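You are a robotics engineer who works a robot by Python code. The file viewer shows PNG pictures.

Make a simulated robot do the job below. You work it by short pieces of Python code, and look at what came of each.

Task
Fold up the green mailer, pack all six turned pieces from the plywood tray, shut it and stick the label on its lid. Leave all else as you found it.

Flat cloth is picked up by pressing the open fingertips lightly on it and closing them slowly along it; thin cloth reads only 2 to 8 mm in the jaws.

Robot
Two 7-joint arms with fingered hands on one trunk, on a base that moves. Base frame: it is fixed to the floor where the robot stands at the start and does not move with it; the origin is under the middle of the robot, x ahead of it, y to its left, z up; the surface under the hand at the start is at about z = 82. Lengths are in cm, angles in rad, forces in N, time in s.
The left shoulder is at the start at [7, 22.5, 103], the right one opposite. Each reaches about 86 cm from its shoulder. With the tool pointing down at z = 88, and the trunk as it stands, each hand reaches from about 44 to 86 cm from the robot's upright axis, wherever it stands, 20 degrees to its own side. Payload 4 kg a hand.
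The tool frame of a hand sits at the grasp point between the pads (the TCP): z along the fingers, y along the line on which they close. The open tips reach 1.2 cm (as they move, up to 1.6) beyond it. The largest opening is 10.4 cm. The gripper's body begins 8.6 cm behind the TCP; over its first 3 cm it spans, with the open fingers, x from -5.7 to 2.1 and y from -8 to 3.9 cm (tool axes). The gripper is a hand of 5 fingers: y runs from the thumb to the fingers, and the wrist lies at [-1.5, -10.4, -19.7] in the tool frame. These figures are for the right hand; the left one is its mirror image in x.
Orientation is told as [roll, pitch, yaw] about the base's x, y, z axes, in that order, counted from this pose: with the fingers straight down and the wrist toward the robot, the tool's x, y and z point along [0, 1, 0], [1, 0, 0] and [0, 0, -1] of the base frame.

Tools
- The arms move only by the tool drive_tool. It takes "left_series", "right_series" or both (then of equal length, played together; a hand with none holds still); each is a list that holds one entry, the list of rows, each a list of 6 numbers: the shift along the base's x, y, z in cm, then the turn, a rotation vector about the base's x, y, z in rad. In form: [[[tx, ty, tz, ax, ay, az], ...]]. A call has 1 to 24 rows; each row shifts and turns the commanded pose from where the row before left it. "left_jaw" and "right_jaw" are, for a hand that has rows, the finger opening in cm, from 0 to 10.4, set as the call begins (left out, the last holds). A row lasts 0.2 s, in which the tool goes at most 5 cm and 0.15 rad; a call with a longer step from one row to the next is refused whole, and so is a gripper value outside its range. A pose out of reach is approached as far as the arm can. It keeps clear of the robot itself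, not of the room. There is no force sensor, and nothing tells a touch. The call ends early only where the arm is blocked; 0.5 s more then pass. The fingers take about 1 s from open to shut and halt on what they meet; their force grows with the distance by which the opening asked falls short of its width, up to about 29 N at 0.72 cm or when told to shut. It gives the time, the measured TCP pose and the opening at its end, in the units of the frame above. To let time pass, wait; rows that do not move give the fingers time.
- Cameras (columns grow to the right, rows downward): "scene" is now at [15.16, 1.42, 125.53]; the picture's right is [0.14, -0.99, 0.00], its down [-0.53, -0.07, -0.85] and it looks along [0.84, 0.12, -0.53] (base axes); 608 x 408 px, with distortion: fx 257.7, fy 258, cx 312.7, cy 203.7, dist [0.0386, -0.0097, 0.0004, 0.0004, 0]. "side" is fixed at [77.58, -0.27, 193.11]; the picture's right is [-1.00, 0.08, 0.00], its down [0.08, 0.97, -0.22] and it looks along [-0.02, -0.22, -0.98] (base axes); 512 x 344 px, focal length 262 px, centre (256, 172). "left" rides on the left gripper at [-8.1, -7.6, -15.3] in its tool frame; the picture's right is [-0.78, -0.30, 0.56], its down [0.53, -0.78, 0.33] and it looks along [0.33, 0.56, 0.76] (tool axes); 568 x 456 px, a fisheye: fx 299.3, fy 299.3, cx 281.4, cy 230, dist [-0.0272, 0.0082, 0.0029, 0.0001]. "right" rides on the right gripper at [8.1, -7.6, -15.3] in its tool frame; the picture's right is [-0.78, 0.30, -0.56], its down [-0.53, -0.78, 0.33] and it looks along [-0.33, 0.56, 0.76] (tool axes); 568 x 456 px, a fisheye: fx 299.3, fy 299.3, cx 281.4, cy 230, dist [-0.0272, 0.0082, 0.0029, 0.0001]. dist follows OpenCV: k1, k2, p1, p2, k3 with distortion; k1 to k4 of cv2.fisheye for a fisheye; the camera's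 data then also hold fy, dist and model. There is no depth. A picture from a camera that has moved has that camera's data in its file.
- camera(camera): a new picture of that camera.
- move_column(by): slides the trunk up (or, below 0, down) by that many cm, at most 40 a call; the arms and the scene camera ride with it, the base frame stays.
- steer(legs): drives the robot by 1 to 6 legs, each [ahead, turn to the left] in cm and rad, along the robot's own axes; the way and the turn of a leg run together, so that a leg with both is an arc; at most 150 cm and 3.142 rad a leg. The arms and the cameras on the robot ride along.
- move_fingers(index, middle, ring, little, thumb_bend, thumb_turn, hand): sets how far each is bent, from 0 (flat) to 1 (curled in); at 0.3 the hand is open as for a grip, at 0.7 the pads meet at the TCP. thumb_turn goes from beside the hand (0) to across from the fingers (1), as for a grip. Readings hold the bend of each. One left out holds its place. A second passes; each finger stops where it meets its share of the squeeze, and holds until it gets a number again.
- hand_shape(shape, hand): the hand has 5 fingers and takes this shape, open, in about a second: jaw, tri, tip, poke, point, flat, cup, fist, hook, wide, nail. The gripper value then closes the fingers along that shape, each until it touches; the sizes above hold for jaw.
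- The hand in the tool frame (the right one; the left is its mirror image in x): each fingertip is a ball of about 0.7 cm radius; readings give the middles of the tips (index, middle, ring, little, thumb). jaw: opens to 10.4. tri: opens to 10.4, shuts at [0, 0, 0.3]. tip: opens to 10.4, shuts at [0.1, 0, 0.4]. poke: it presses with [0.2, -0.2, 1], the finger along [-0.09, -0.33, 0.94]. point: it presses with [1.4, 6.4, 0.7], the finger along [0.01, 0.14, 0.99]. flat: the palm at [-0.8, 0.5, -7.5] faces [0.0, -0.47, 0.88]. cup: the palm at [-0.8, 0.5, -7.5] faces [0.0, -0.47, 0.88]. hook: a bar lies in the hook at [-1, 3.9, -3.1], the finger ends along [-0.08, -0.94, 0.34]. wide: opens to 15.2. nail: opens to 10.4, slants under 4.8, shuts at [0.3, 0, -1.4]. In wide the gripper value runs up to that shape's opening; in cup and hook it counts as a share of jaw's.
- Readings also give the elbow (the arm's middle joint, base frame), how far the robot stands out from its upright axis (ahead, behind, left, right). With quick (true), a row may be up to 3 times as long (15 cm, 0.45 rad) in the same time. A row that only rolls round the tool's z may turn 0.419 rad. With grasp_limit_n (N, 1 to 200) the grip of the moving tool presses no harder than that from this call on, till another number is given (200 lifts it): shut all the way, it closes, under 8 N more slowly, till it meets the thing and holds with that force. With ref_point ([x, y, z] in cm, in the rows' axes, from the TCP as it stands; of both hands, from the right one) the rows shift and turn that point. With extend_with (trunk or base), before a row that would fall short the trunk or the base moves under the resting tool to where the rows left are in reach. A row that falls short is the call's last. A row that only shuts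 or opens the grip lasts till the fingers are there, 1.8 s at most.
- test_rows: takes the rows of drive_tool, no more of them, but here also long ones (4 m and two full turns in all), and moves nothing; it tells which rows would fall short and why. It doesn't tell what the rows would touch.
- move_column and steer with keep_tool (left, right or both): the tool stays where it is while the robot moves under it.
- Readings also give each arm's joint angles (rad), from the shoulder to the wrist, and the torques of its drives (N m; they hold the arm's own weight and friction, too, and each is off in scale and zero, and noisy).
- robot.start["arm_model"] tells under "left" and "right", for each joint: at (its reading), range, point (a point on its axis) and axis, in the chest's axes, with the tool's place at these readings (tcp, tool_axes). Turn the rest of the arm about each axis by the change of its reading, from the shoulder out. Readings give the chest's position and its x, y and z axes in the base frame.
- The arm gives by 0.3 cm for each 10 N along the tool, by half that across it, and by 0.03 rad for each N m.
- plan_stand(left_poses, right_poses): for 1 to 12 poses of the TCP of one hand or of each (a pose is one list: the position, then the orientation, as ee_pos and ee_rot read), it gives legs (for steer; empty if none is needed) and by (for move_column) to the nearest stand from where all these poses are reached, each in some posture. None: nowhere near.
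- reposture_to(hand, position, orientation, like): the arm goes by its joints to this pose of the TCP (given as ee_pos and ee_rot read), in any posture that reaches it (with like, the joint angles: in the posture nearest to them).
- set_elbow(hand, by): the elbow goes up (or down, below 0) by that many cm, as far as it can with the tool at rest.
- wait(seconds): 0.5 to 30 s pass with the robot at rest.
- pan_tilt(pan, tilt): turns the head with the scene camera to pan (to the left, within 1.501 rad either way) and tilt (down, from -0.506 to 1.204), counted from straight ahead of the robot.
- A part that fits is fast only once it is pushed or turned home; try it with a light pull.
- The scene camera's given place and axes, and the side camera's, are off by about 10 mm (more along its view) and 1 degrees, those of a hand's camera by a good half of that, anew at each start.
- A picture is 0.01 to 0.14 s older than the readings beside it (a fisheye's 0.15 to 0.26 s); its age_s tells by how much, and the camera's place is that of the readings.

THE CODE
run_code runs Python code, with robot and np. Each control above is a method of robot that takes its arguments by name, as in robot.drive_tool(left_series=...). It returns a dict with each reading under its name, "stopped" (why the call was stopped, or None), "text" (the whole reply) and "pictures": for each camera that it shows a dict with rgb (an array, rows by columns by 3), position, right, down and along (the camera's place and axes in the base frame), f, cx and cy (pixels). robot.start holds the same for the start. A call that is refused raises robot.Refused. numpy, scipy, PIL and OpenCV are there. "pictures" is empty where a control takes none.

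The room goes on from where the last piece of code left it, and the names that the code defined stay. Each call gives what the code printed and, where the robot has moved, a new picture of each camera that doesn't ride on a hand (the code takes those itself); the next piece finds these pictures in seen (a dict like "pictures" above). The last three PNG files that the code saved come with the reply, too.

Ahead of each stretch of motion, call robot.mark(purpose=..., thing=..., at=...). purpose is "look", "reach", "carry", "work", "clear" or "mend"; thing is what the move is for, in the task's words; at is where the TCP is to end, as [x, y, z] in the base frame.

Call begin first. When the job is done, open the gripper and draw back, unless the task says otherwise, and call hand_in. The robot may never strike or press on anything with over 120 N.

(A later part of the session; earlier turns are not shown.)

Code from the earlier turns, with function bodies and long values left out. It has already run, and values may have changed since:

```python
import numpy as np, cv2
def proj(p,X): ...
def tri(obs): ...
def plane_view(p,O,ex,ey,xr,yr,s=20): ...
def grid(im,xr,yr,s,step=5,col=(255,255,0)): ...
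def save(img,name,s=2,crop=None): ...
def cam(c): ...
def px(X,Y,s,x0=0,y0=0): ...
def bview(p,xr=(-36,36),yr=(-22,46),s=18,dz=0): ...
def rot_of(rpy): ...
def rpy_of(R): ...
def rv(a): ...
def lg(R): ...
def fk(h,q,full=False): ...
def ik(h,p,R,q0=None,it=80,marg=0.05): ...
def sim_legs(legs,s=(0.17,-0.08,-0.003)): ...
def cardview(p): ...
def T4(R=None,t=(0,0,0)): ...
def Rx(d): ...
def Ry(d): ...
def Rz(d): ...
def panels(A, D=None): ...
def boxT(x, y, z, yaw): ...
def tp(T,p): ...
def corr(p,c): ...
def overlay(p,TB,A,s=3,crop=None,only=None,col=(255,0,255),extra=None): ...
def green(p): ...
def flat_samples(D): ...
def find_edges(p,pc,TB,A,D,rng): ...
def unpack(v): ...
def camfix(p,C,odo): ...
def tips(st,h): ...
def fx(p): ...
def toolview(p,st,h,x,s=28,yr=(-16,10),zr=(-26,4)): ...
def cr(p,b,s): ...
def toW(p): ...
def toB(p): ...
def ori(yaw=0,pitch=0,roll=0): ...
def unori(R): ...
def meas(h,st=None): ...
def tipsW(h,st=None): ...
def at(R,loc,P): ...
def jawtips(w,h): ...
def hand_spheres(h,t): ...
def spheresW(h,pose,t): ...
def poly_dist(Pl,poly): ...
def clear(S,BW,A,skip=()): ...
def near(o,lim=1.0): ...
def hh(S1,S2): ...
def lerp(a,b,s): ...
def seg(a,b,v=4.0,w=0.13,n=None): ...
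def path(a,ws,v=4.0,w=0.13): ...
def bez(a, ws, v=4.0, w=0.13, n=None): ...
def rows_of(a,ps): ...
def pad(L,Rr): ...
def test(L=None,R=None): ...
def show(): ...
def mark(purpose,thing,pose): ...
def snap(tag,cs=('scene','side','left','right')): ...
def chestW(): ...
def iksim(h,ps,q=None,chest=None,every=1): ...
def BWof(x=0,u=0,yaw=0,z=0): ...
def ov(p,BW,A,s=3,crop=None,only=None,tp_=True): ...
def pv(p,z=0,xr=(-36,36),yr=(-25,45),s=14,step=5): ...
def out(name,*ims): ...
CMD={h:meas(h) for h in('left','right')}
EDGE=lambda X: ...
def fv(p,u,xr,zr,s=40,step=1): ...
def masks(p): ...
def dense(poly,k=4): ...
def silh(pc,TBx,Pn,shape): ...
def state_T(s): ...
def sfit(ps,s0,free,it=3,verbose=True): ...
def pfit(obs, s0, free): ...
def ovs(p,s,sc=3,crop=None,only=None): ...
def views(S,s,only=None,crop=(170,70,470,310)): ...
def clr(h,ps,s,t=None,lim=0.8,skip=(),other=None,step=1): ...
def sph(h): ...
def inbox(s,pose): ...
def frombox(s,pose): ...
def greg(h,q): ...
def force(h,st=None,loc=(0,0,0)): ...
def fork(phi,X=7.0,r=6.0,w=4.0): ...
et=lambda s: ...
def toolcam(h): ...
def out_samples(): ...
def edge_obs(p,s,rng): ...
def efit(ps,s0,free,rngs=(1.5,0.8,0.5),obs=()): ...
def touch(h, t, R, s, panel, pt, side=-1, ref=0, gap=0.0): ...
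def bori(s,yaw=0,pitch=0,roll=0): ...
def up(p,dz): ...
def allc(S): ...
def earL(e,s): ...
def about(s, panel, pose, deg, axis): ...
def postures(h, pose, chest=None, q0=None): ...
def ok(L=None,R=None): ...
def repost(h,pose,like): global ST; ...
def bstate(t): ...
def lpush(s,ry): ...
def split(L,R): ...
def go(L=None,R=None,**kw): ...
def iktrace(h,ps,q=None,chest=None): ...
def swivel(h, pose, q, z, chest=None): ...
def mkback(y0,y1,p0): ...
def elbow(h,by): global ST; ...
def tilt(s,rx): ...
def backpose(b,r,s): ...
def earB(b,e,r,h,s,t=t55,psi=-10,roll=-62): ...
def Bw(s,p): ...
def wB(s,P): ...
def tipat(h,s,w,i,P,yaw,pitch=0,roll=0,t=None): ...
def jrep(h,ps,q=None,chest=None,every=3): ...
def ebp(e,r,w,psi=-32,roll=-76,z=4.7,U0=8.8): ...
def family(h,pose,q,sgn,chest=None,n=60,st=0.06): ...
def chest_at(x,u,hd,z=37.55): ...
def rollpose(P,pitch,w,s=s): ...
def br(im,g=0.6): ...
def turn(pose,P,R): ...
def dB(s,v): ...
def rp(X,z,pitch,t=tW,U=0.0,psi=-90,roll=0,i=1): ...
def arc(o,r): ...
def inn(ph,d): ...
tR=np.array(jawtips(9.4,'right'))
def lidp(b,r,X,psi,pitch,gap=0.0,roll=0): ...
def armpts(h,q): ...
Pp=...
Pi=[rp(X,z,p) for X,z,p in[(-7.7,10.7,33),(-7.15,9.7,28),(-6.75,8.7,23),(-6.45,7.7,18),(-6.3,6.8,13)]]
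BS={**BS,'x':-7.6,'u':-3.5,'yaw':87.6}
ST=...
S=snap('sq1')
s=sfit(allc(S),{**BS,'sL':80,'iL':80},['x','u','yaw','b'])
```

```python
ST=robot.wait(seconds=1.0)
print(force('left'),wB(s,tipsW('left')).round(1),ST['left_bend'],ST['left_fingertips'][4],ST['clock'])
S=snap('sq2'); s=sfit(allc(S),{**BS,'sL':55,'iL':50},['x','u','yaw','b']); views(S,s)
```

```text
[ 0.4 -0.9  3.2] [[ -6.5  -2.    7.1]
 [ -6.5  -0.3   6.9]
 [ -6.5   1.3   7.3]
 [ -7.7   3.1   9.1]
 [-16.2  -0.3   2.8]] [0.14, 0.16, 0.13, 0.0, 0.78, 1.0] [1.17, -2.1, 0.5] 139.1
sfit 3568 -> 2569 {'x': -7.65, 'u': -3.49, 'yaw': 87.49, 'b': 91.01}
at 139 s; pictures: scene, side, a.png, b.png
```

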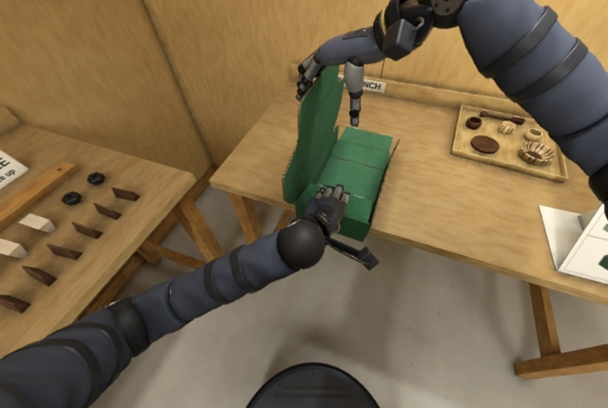

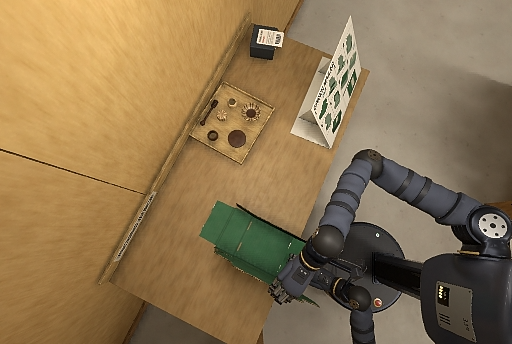

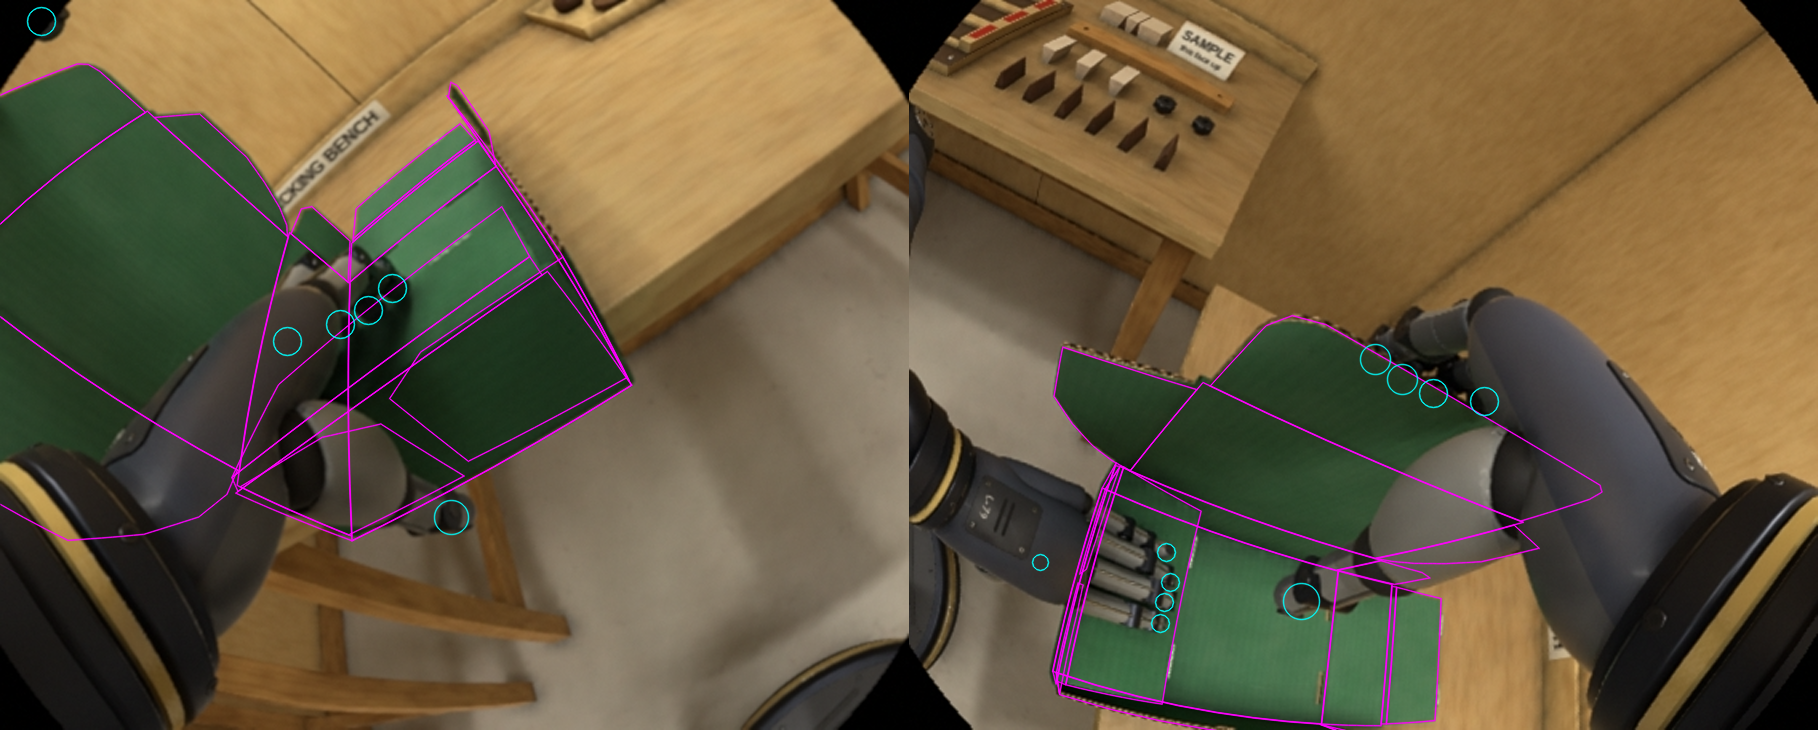

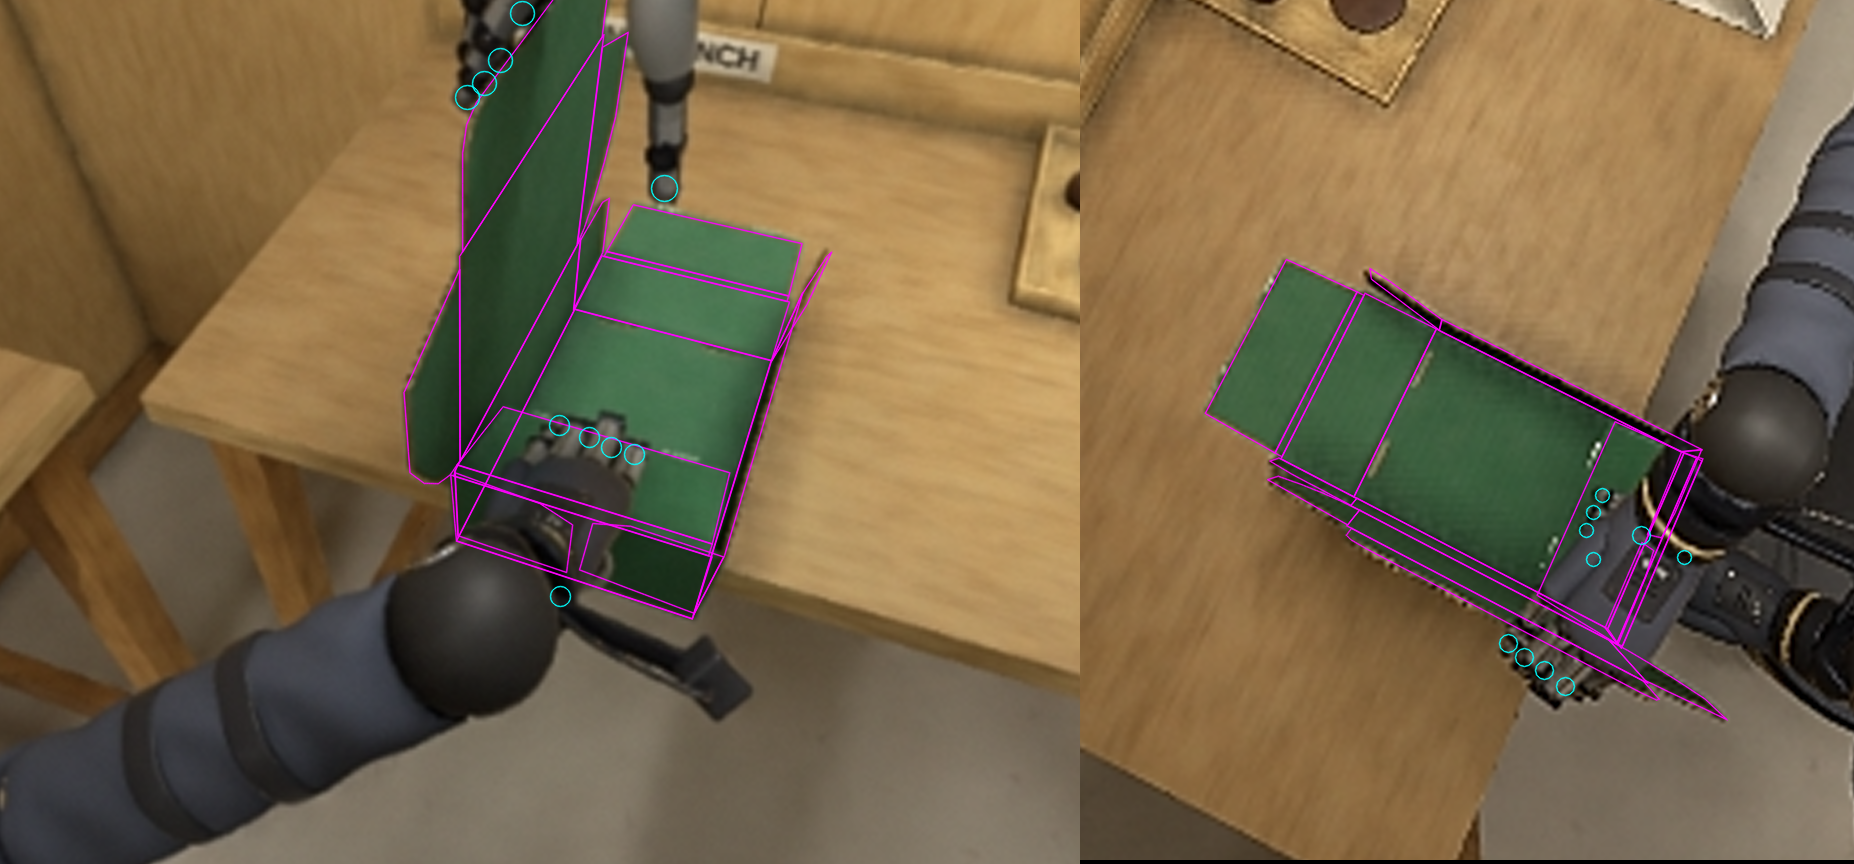

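```python
ST=robot.move_fingers(thumb_bend=0.97,hand='left')
print(force('left'),wB(s,tipsW('left')).round(1),ST['left_bend'],ST['left_fingertips'][4],ST['clock'])
S=snap('sq3'); s=sfit(allc(S),{**BS,'sL':55,'iL':50},['x','u','yaw','b']); views(S,s)
```

```text
[ 0.7 -0.5  2. ] [[ -6.6  -1.9   7.1]
 [ -6.5  -0.2   6.9]
 [ -6.5   1.3   7.3]
 [ -7.6   3.5   9.2]
 [-13.6  -0.8   4.1]] [0.14, 0.16, 0.13, 0.0, 0.82, 0.93] [0.56, 0.72, -0.2] 140.2
sfit 3242 -> 2390 {'x': -7.69, 'u': -3.53, 'yaw': 87.27, 'b': 91.02}
at 140 s; pictures: scene, side, a.png, b.png
```

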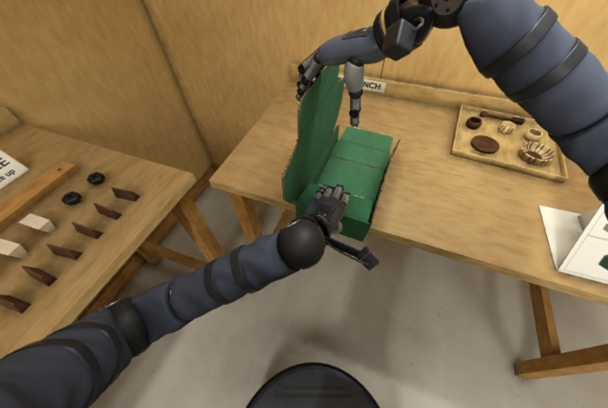

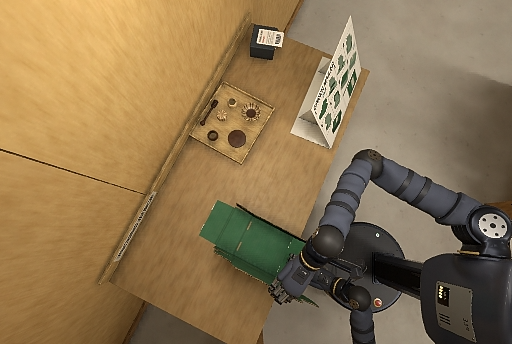

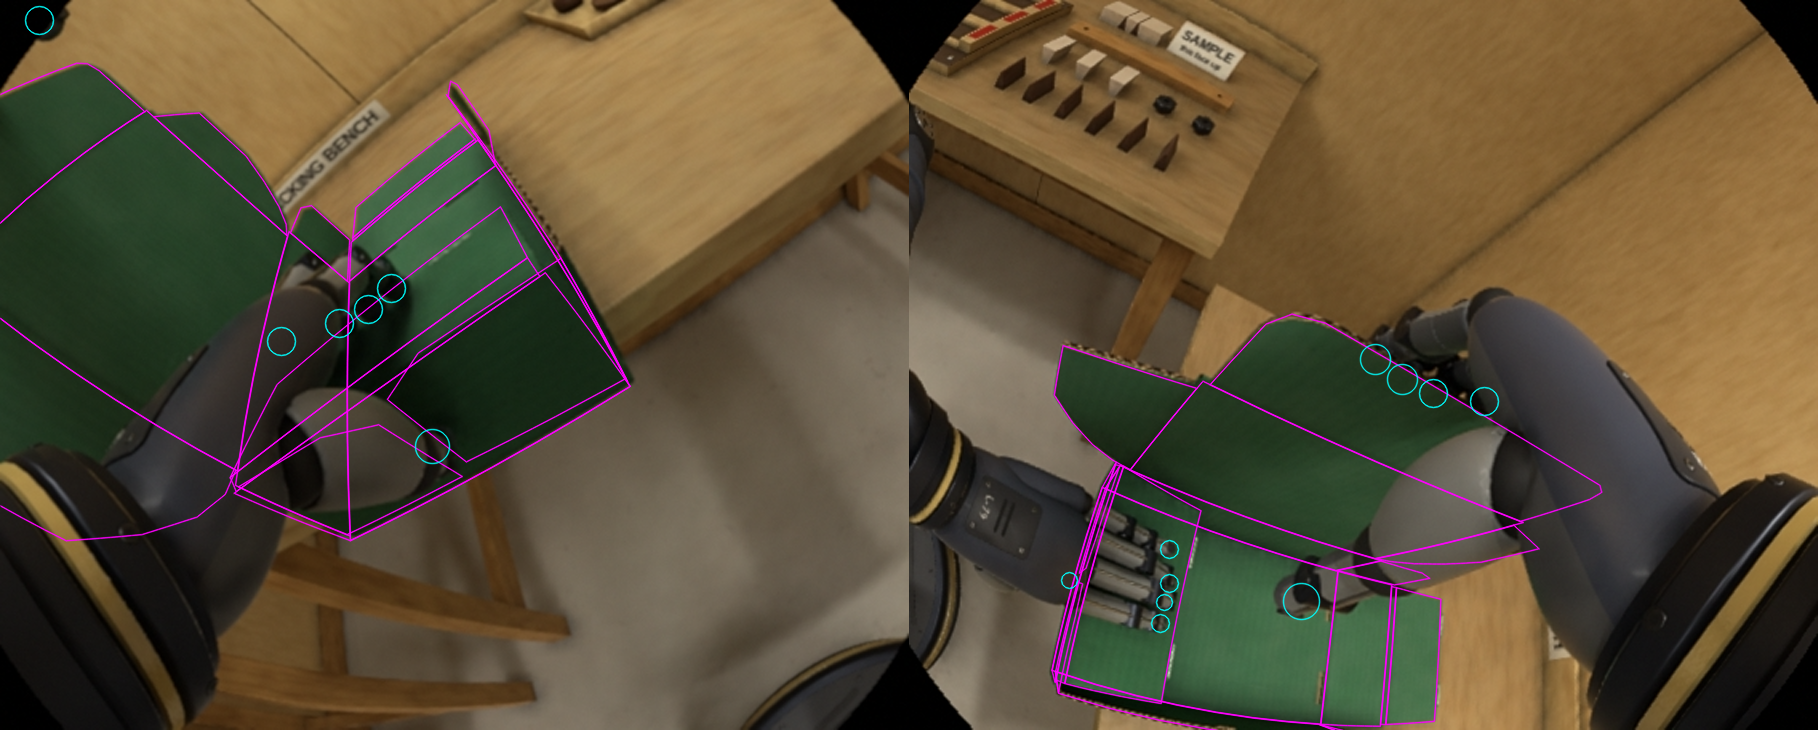

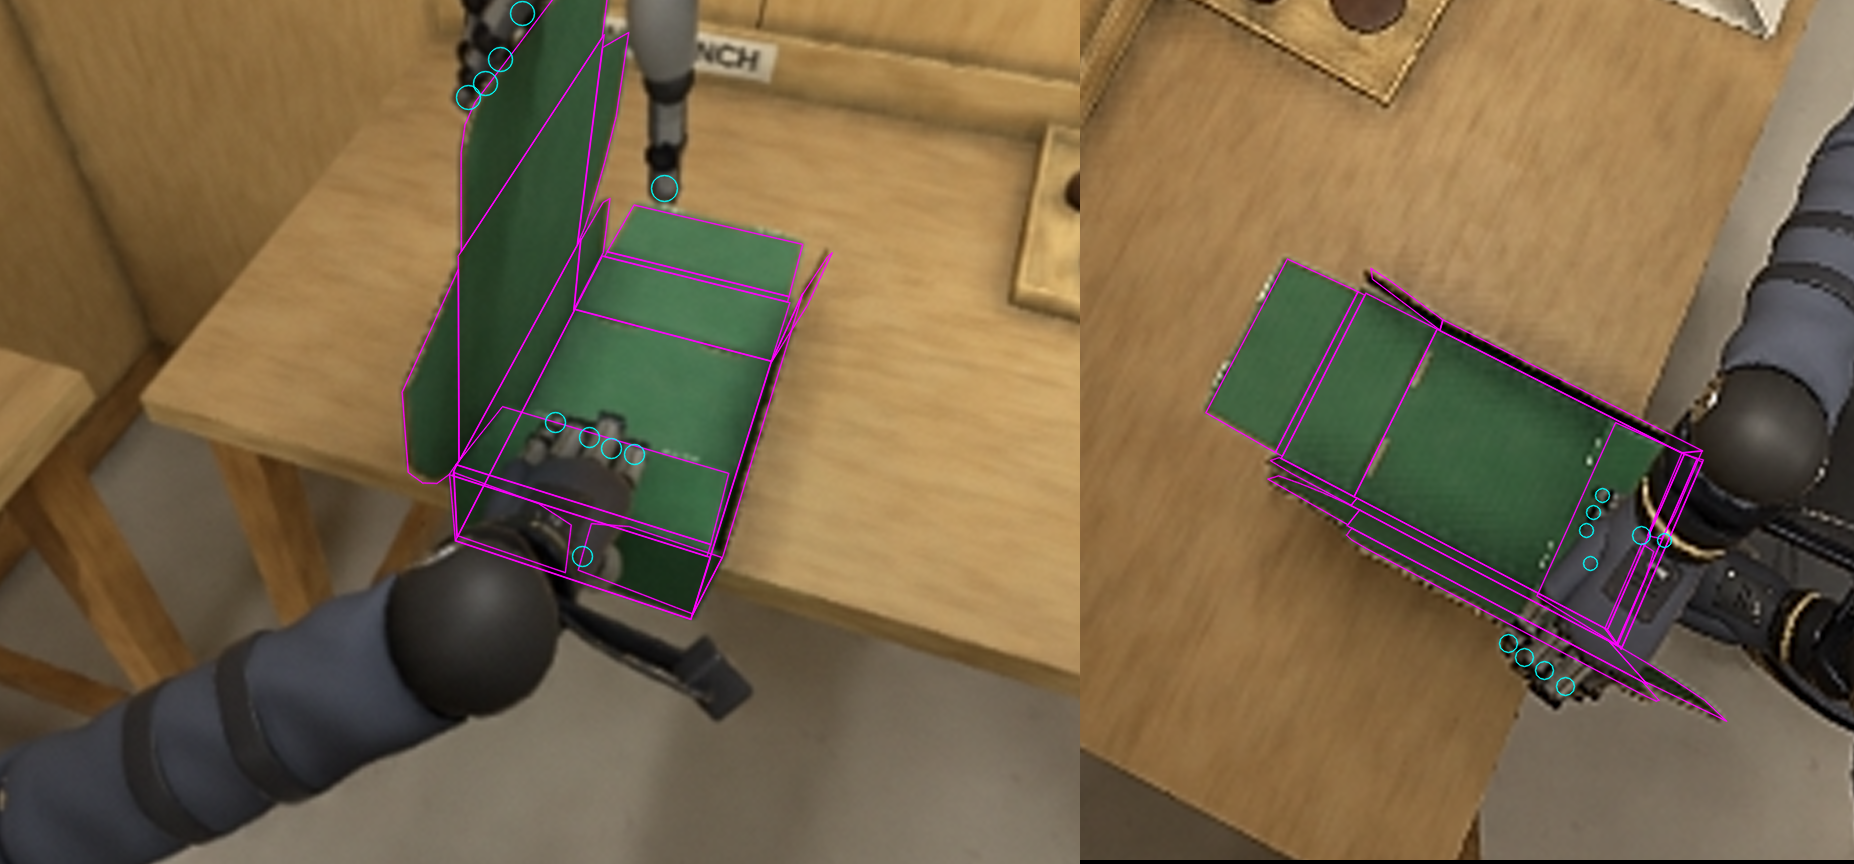

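```python
ST=robot.move_fingers(index=0.58,middle=0.58,ring=0.58,little=0.45,hand='left')
print(force('left'),wB(s,tipsW('left')).round(1),ST['left_bend'],ST['clock'])
S=snap('sq4'); s=sfit(allc(S),{**BS,'sL':80,'iL':75},['x','u','yaw','b']); views(S,s)
save(br(S['right']['rgb'],0.6),'c.png',5,(40,260,260,456))
```

```text
[ 0.6 -0.2  3.8] [[ -6.9  -2.4   6.2]
 [ -6.4  -0.3   6.4]
 [ -7.2   1.9   6.3]
 [ -8.6   3.5   7.4]
 [-13.4  -0.8   4.2]] [0.2, 0.17, 0.21, 0.2, 0.81, 0.93] 141.7
sfit 3589 -> 2452 {'x': -7.69, 'u': -3.39, 'yaw': 86.78, 'b': 91.09}
at 142 s; pictures: scene, side, a.png, b.png, c.png
```

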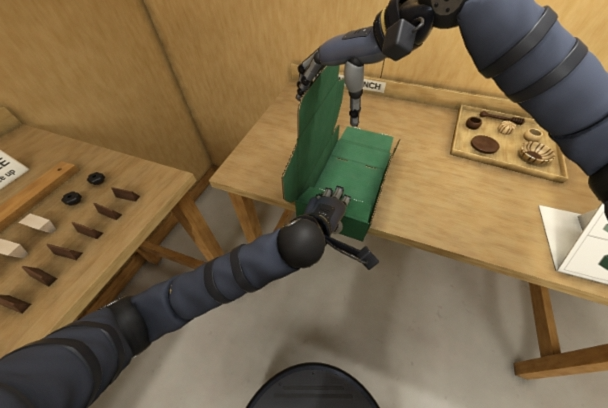

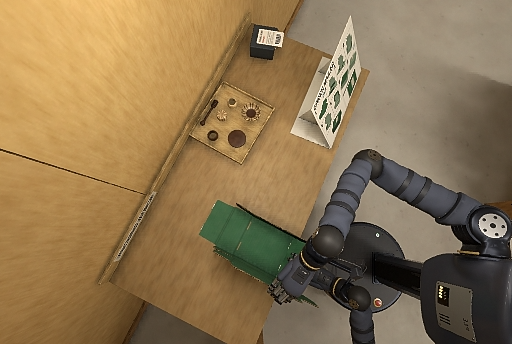

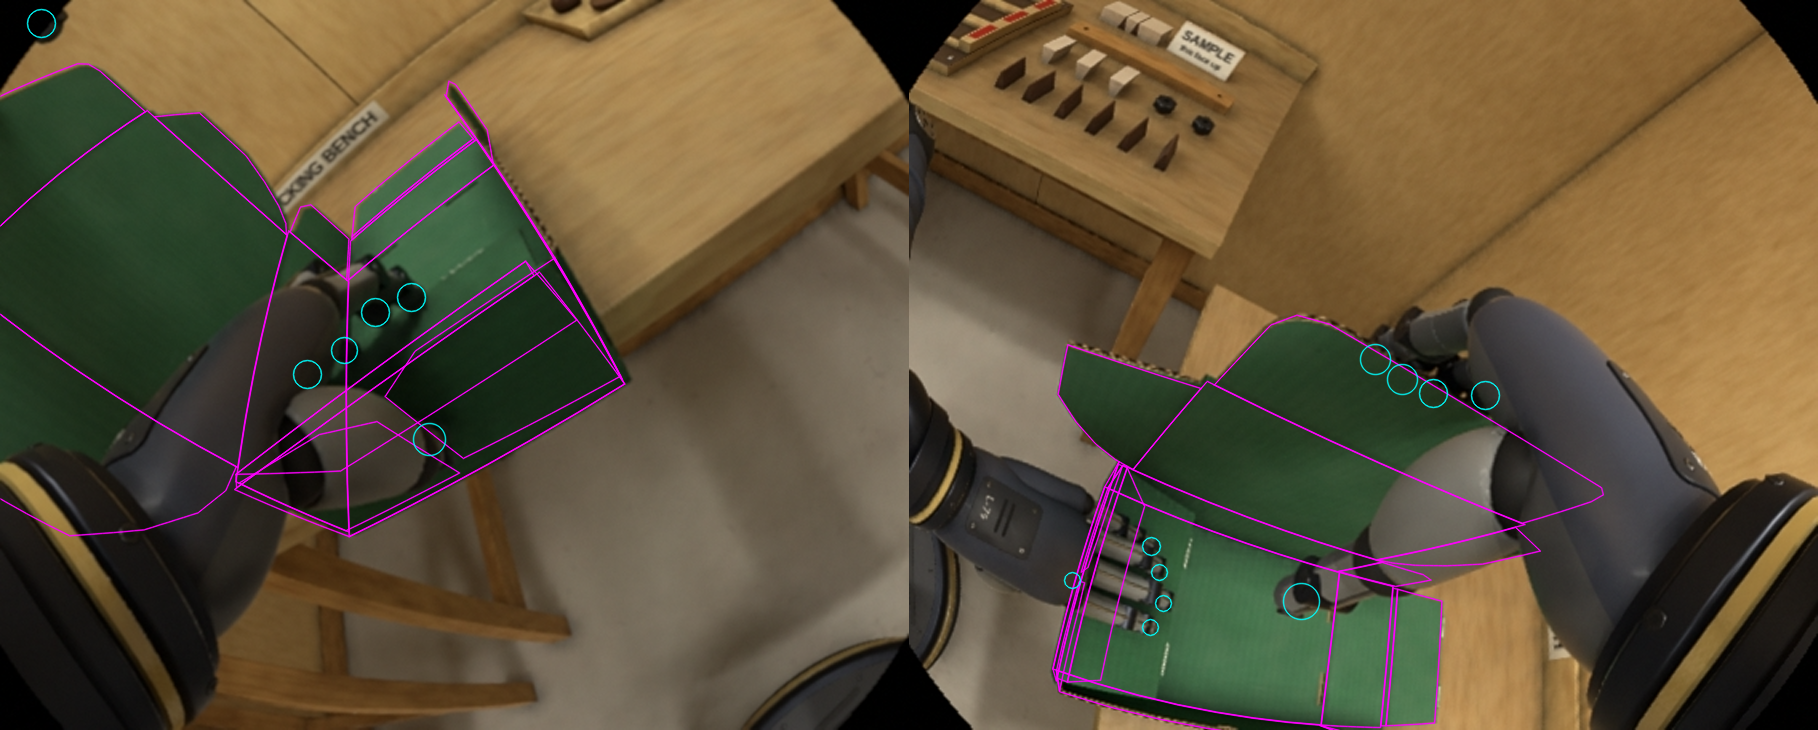

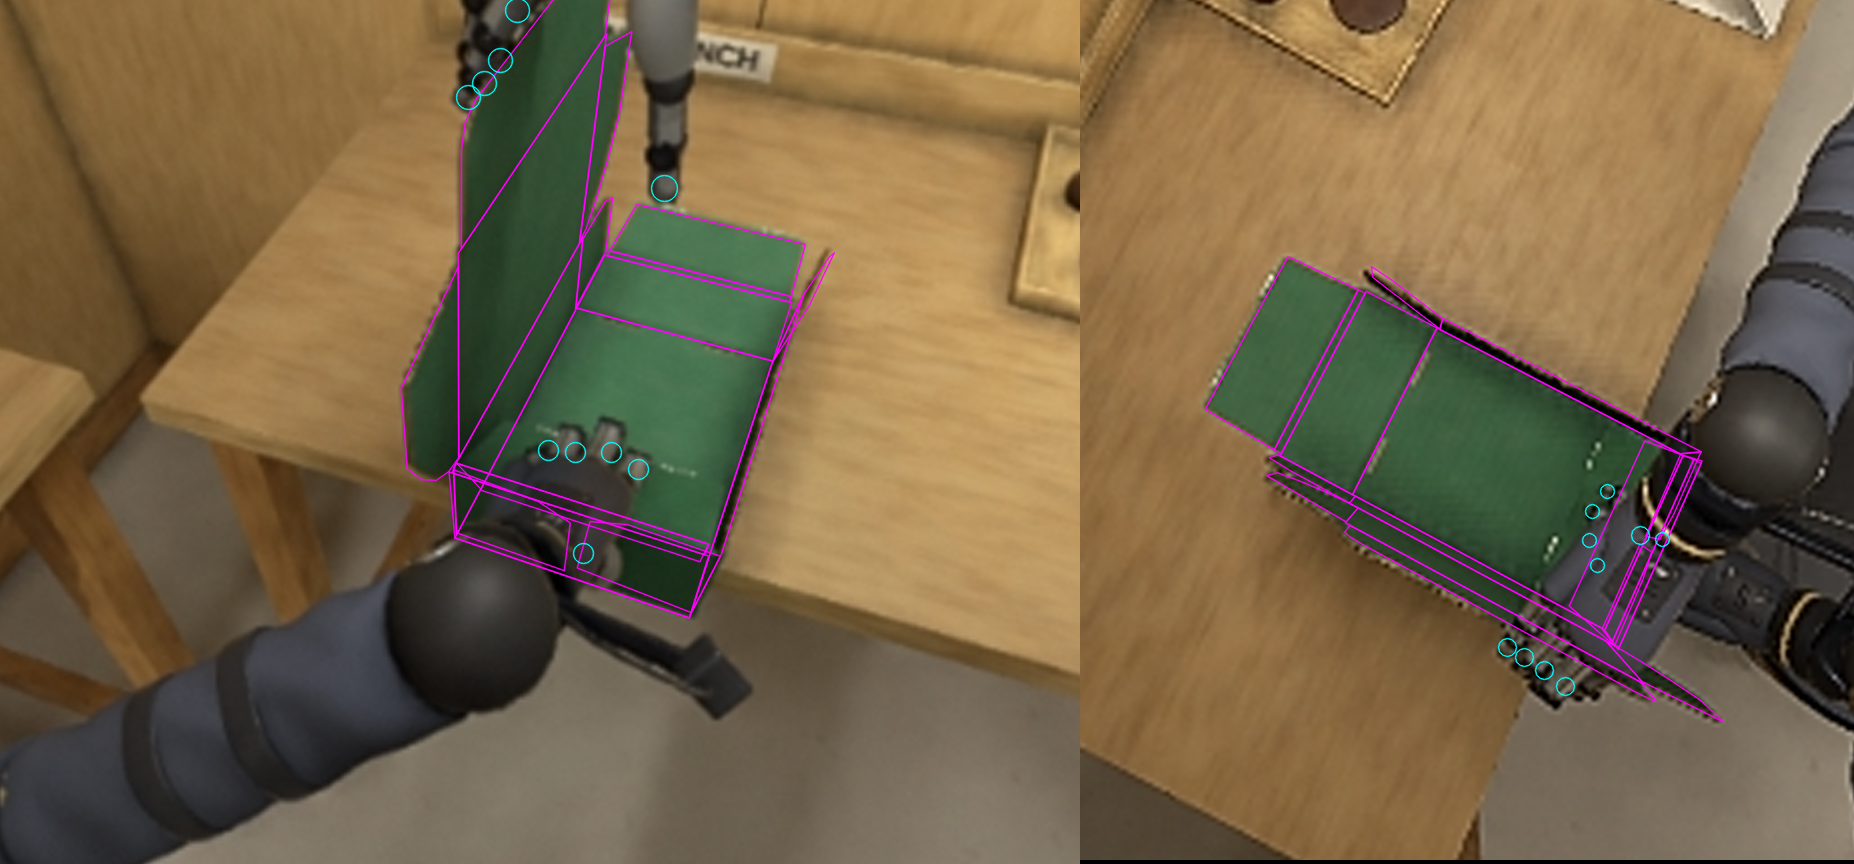

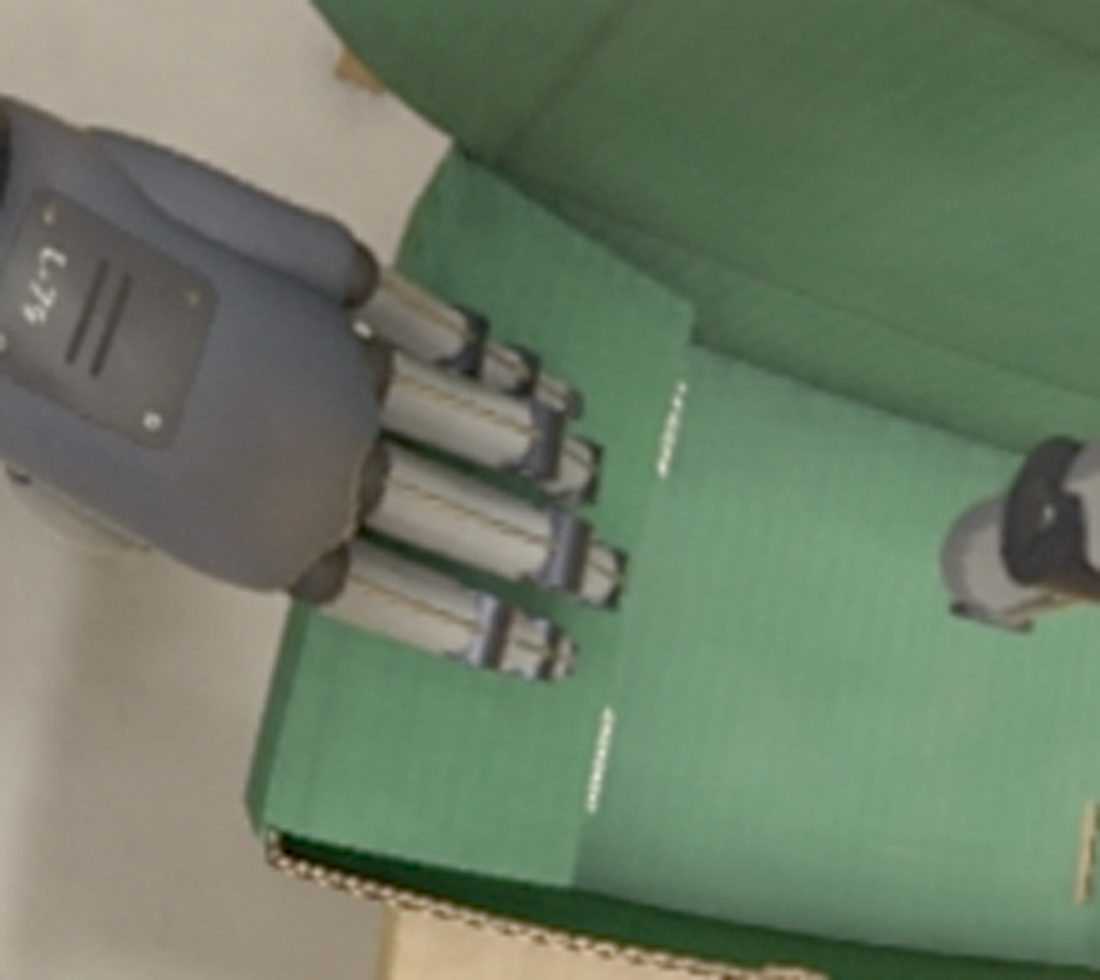

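```python
ST=robot.wait(seconds=2.0)
print(force('left'),wB(s,tipsW('left')).round(1),ST['left_bend'],ST['clock'],ST['left_width'])
S=snap('sq5'); s=sfit(allc(S),{**BS,'sL':60,'iL':55},['x','u','yaw','b']); views(S,s)
save(br(S['right']['rgb'],0.6),'c.png',5,(40,260,260,456))
```

```text
[0.6 0.2 3.3] [[ -7.1  -2.6   6.1]
 [ -6.6  -0.5   6.4]
 [ -7.5   1.7   6.3]
 [ -8.8   3.3   7.4]
 [-13.5  -1.1   4.2]] [0.2, 0.17, 0.21, 0.2, 0.81, 0.93] 143.7 5.37
sfit 4551 -> 2341 {'x': -7.67, 'u': -3.4, 'yaw': 87.01, 'b': 91.66}
at 144 s; pictures: scene, side, a.png, b.png, c.png
```

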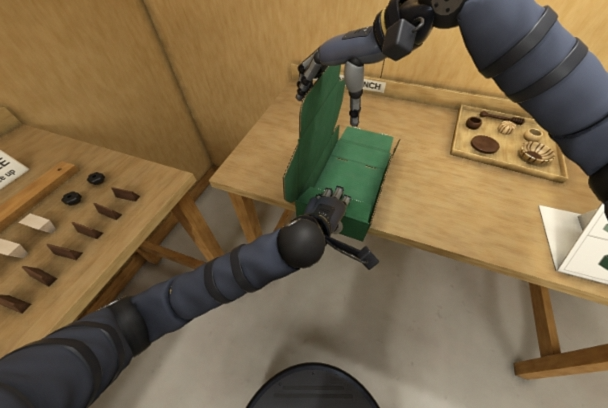

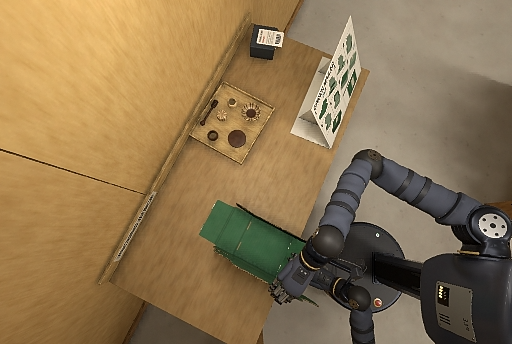

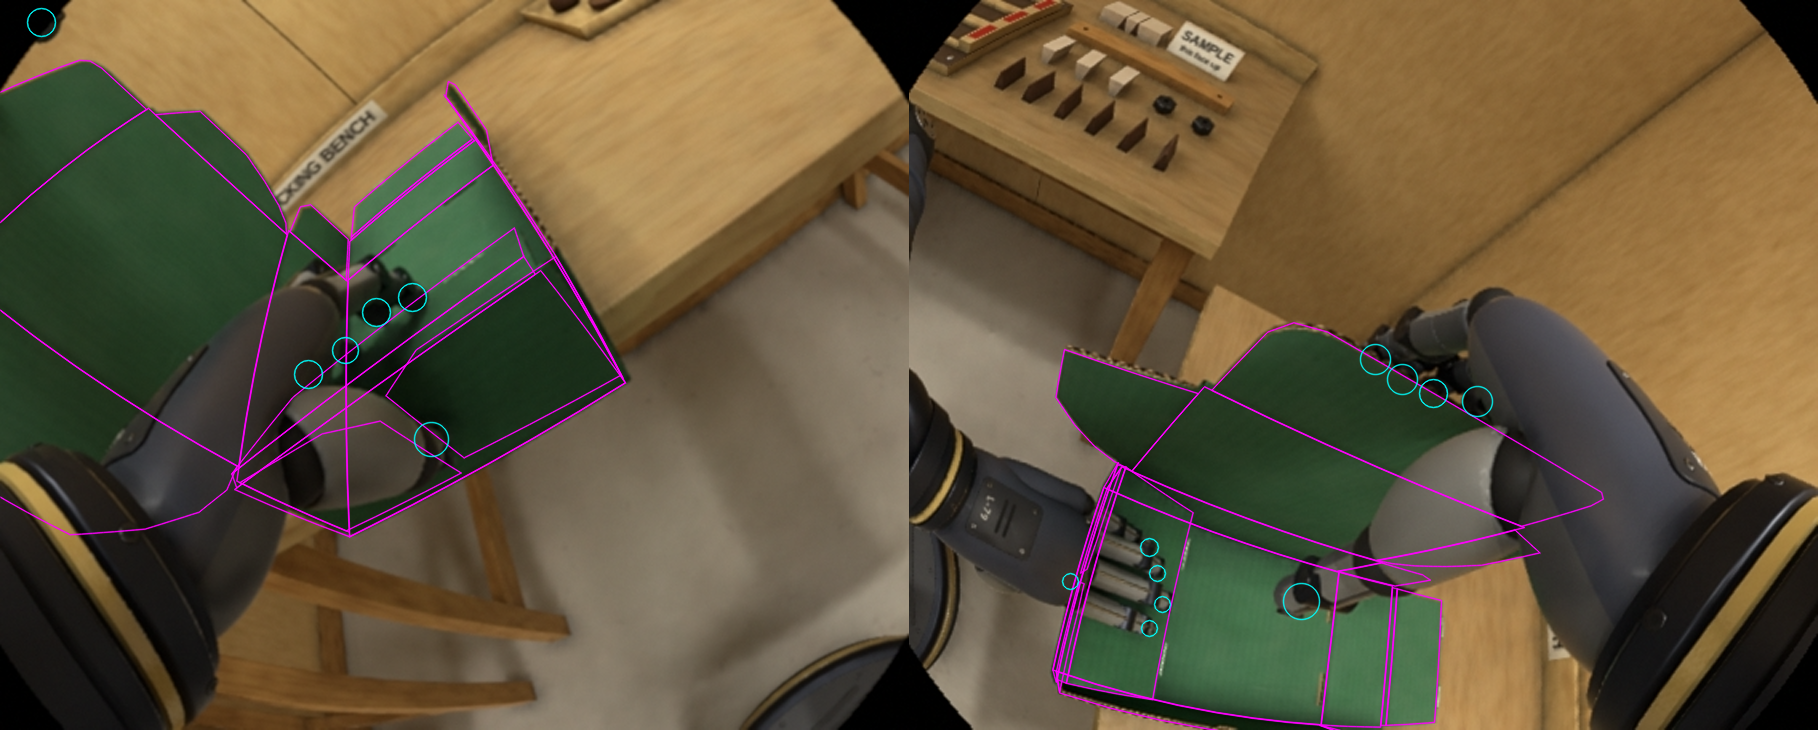

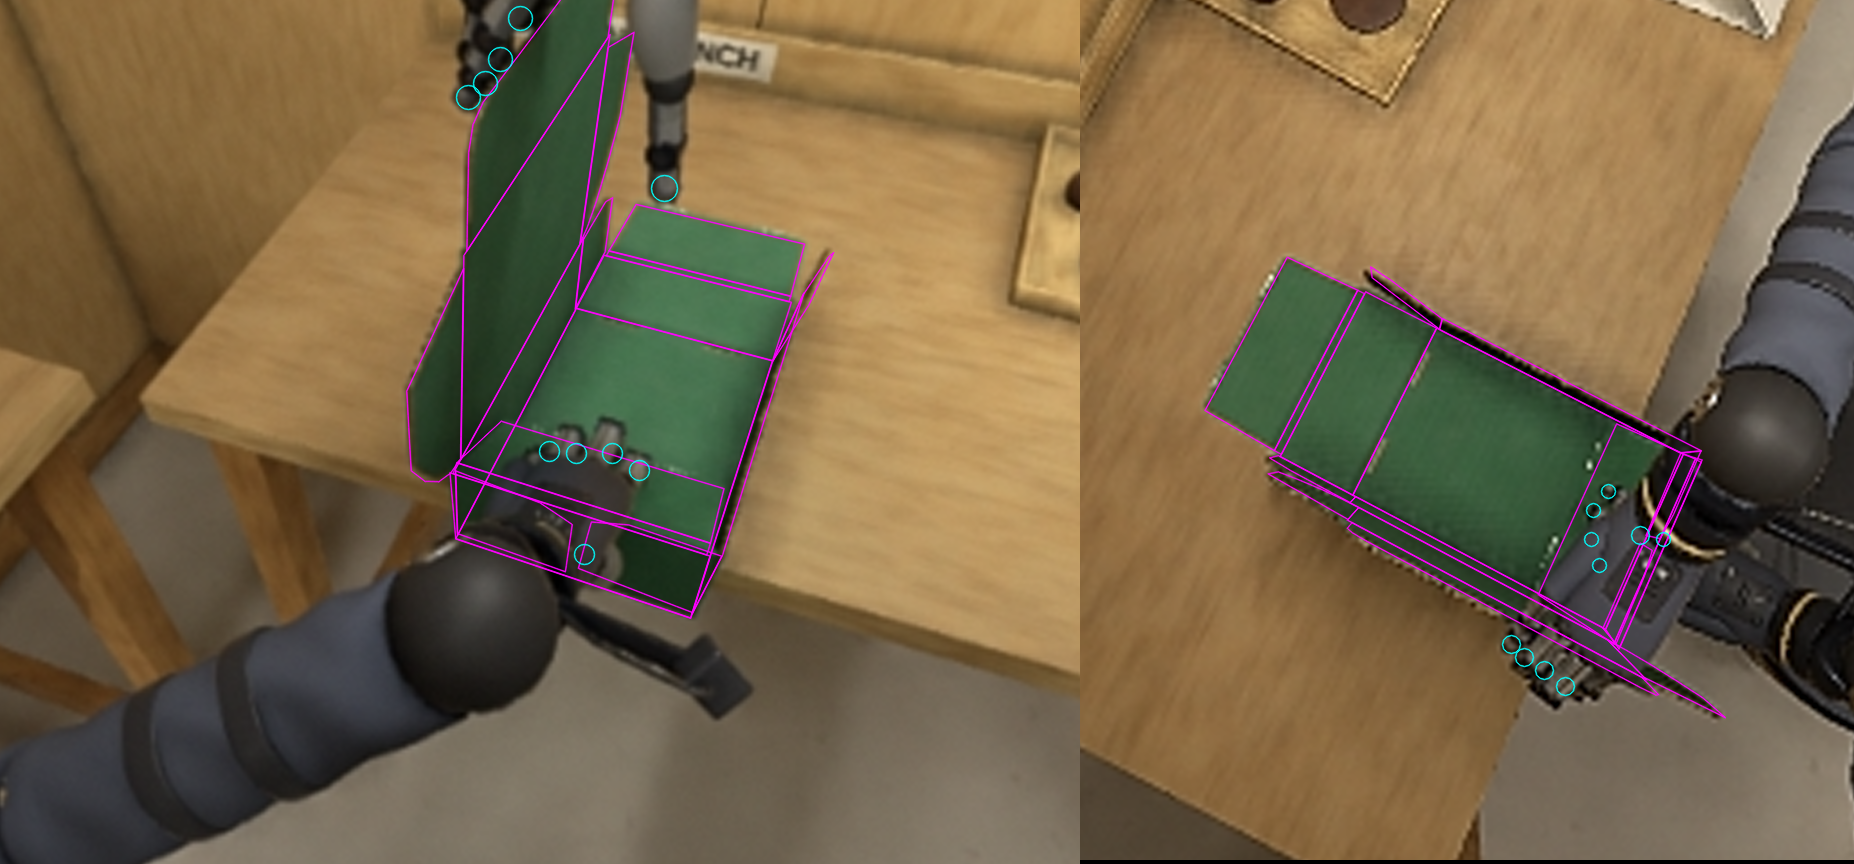

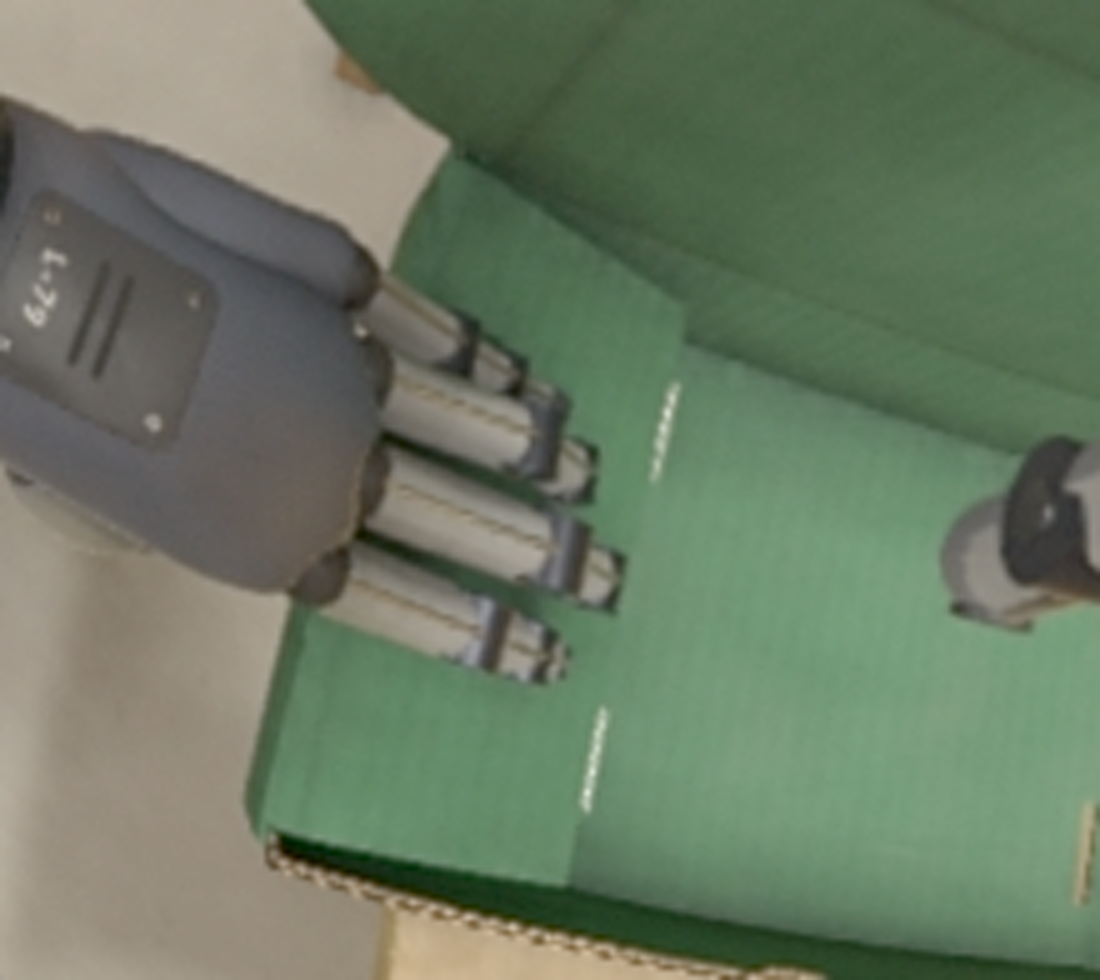

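```python
go([CMD['left']],None,grasp_limit_n=200,quiet=True)
print(ST['left_bend'],ST['clock'])
ST=robot.move_fingers(index=0.58,middle=0.58,ring=0.58,little=0.45,thumb_bend=0.86,hand='left')
print(force('left'),wB(s,tipsW('left')).round(1),ST['left_bend'],ST['clock'])
S=snap('sq6'); s=sfit(allc(S),{**BS,'sL':70,'iL':65},['x','u','yaw','b']); views(S,s)
save(br(S['right']['rgb'],0.6),'c.png',5,(40,260,260,456))
```

```text
[0.21, 0.17, 0.26, 0.37, 0.79, 0.93] 144.4
[2.3 1.6 5. ] [[ -9.6  -2.2   4.6]
 [-10.1  -0.4   4.4]
 [-10.9   1.4   4.5]
 [-10.4   2.8   5.9]
 [-12.3  -3.7   6. ]] [0.4, 0.44, 0.5, 0.44, 1.0, 0.62] 145.8
sfit 27501 -> 3161 {'x': -10.89, 'u': -4.28, 'yaw': 108.86, 'b': 96.86}
at 146 s; pictures: scene, side, a.png, b.png, c.png
```

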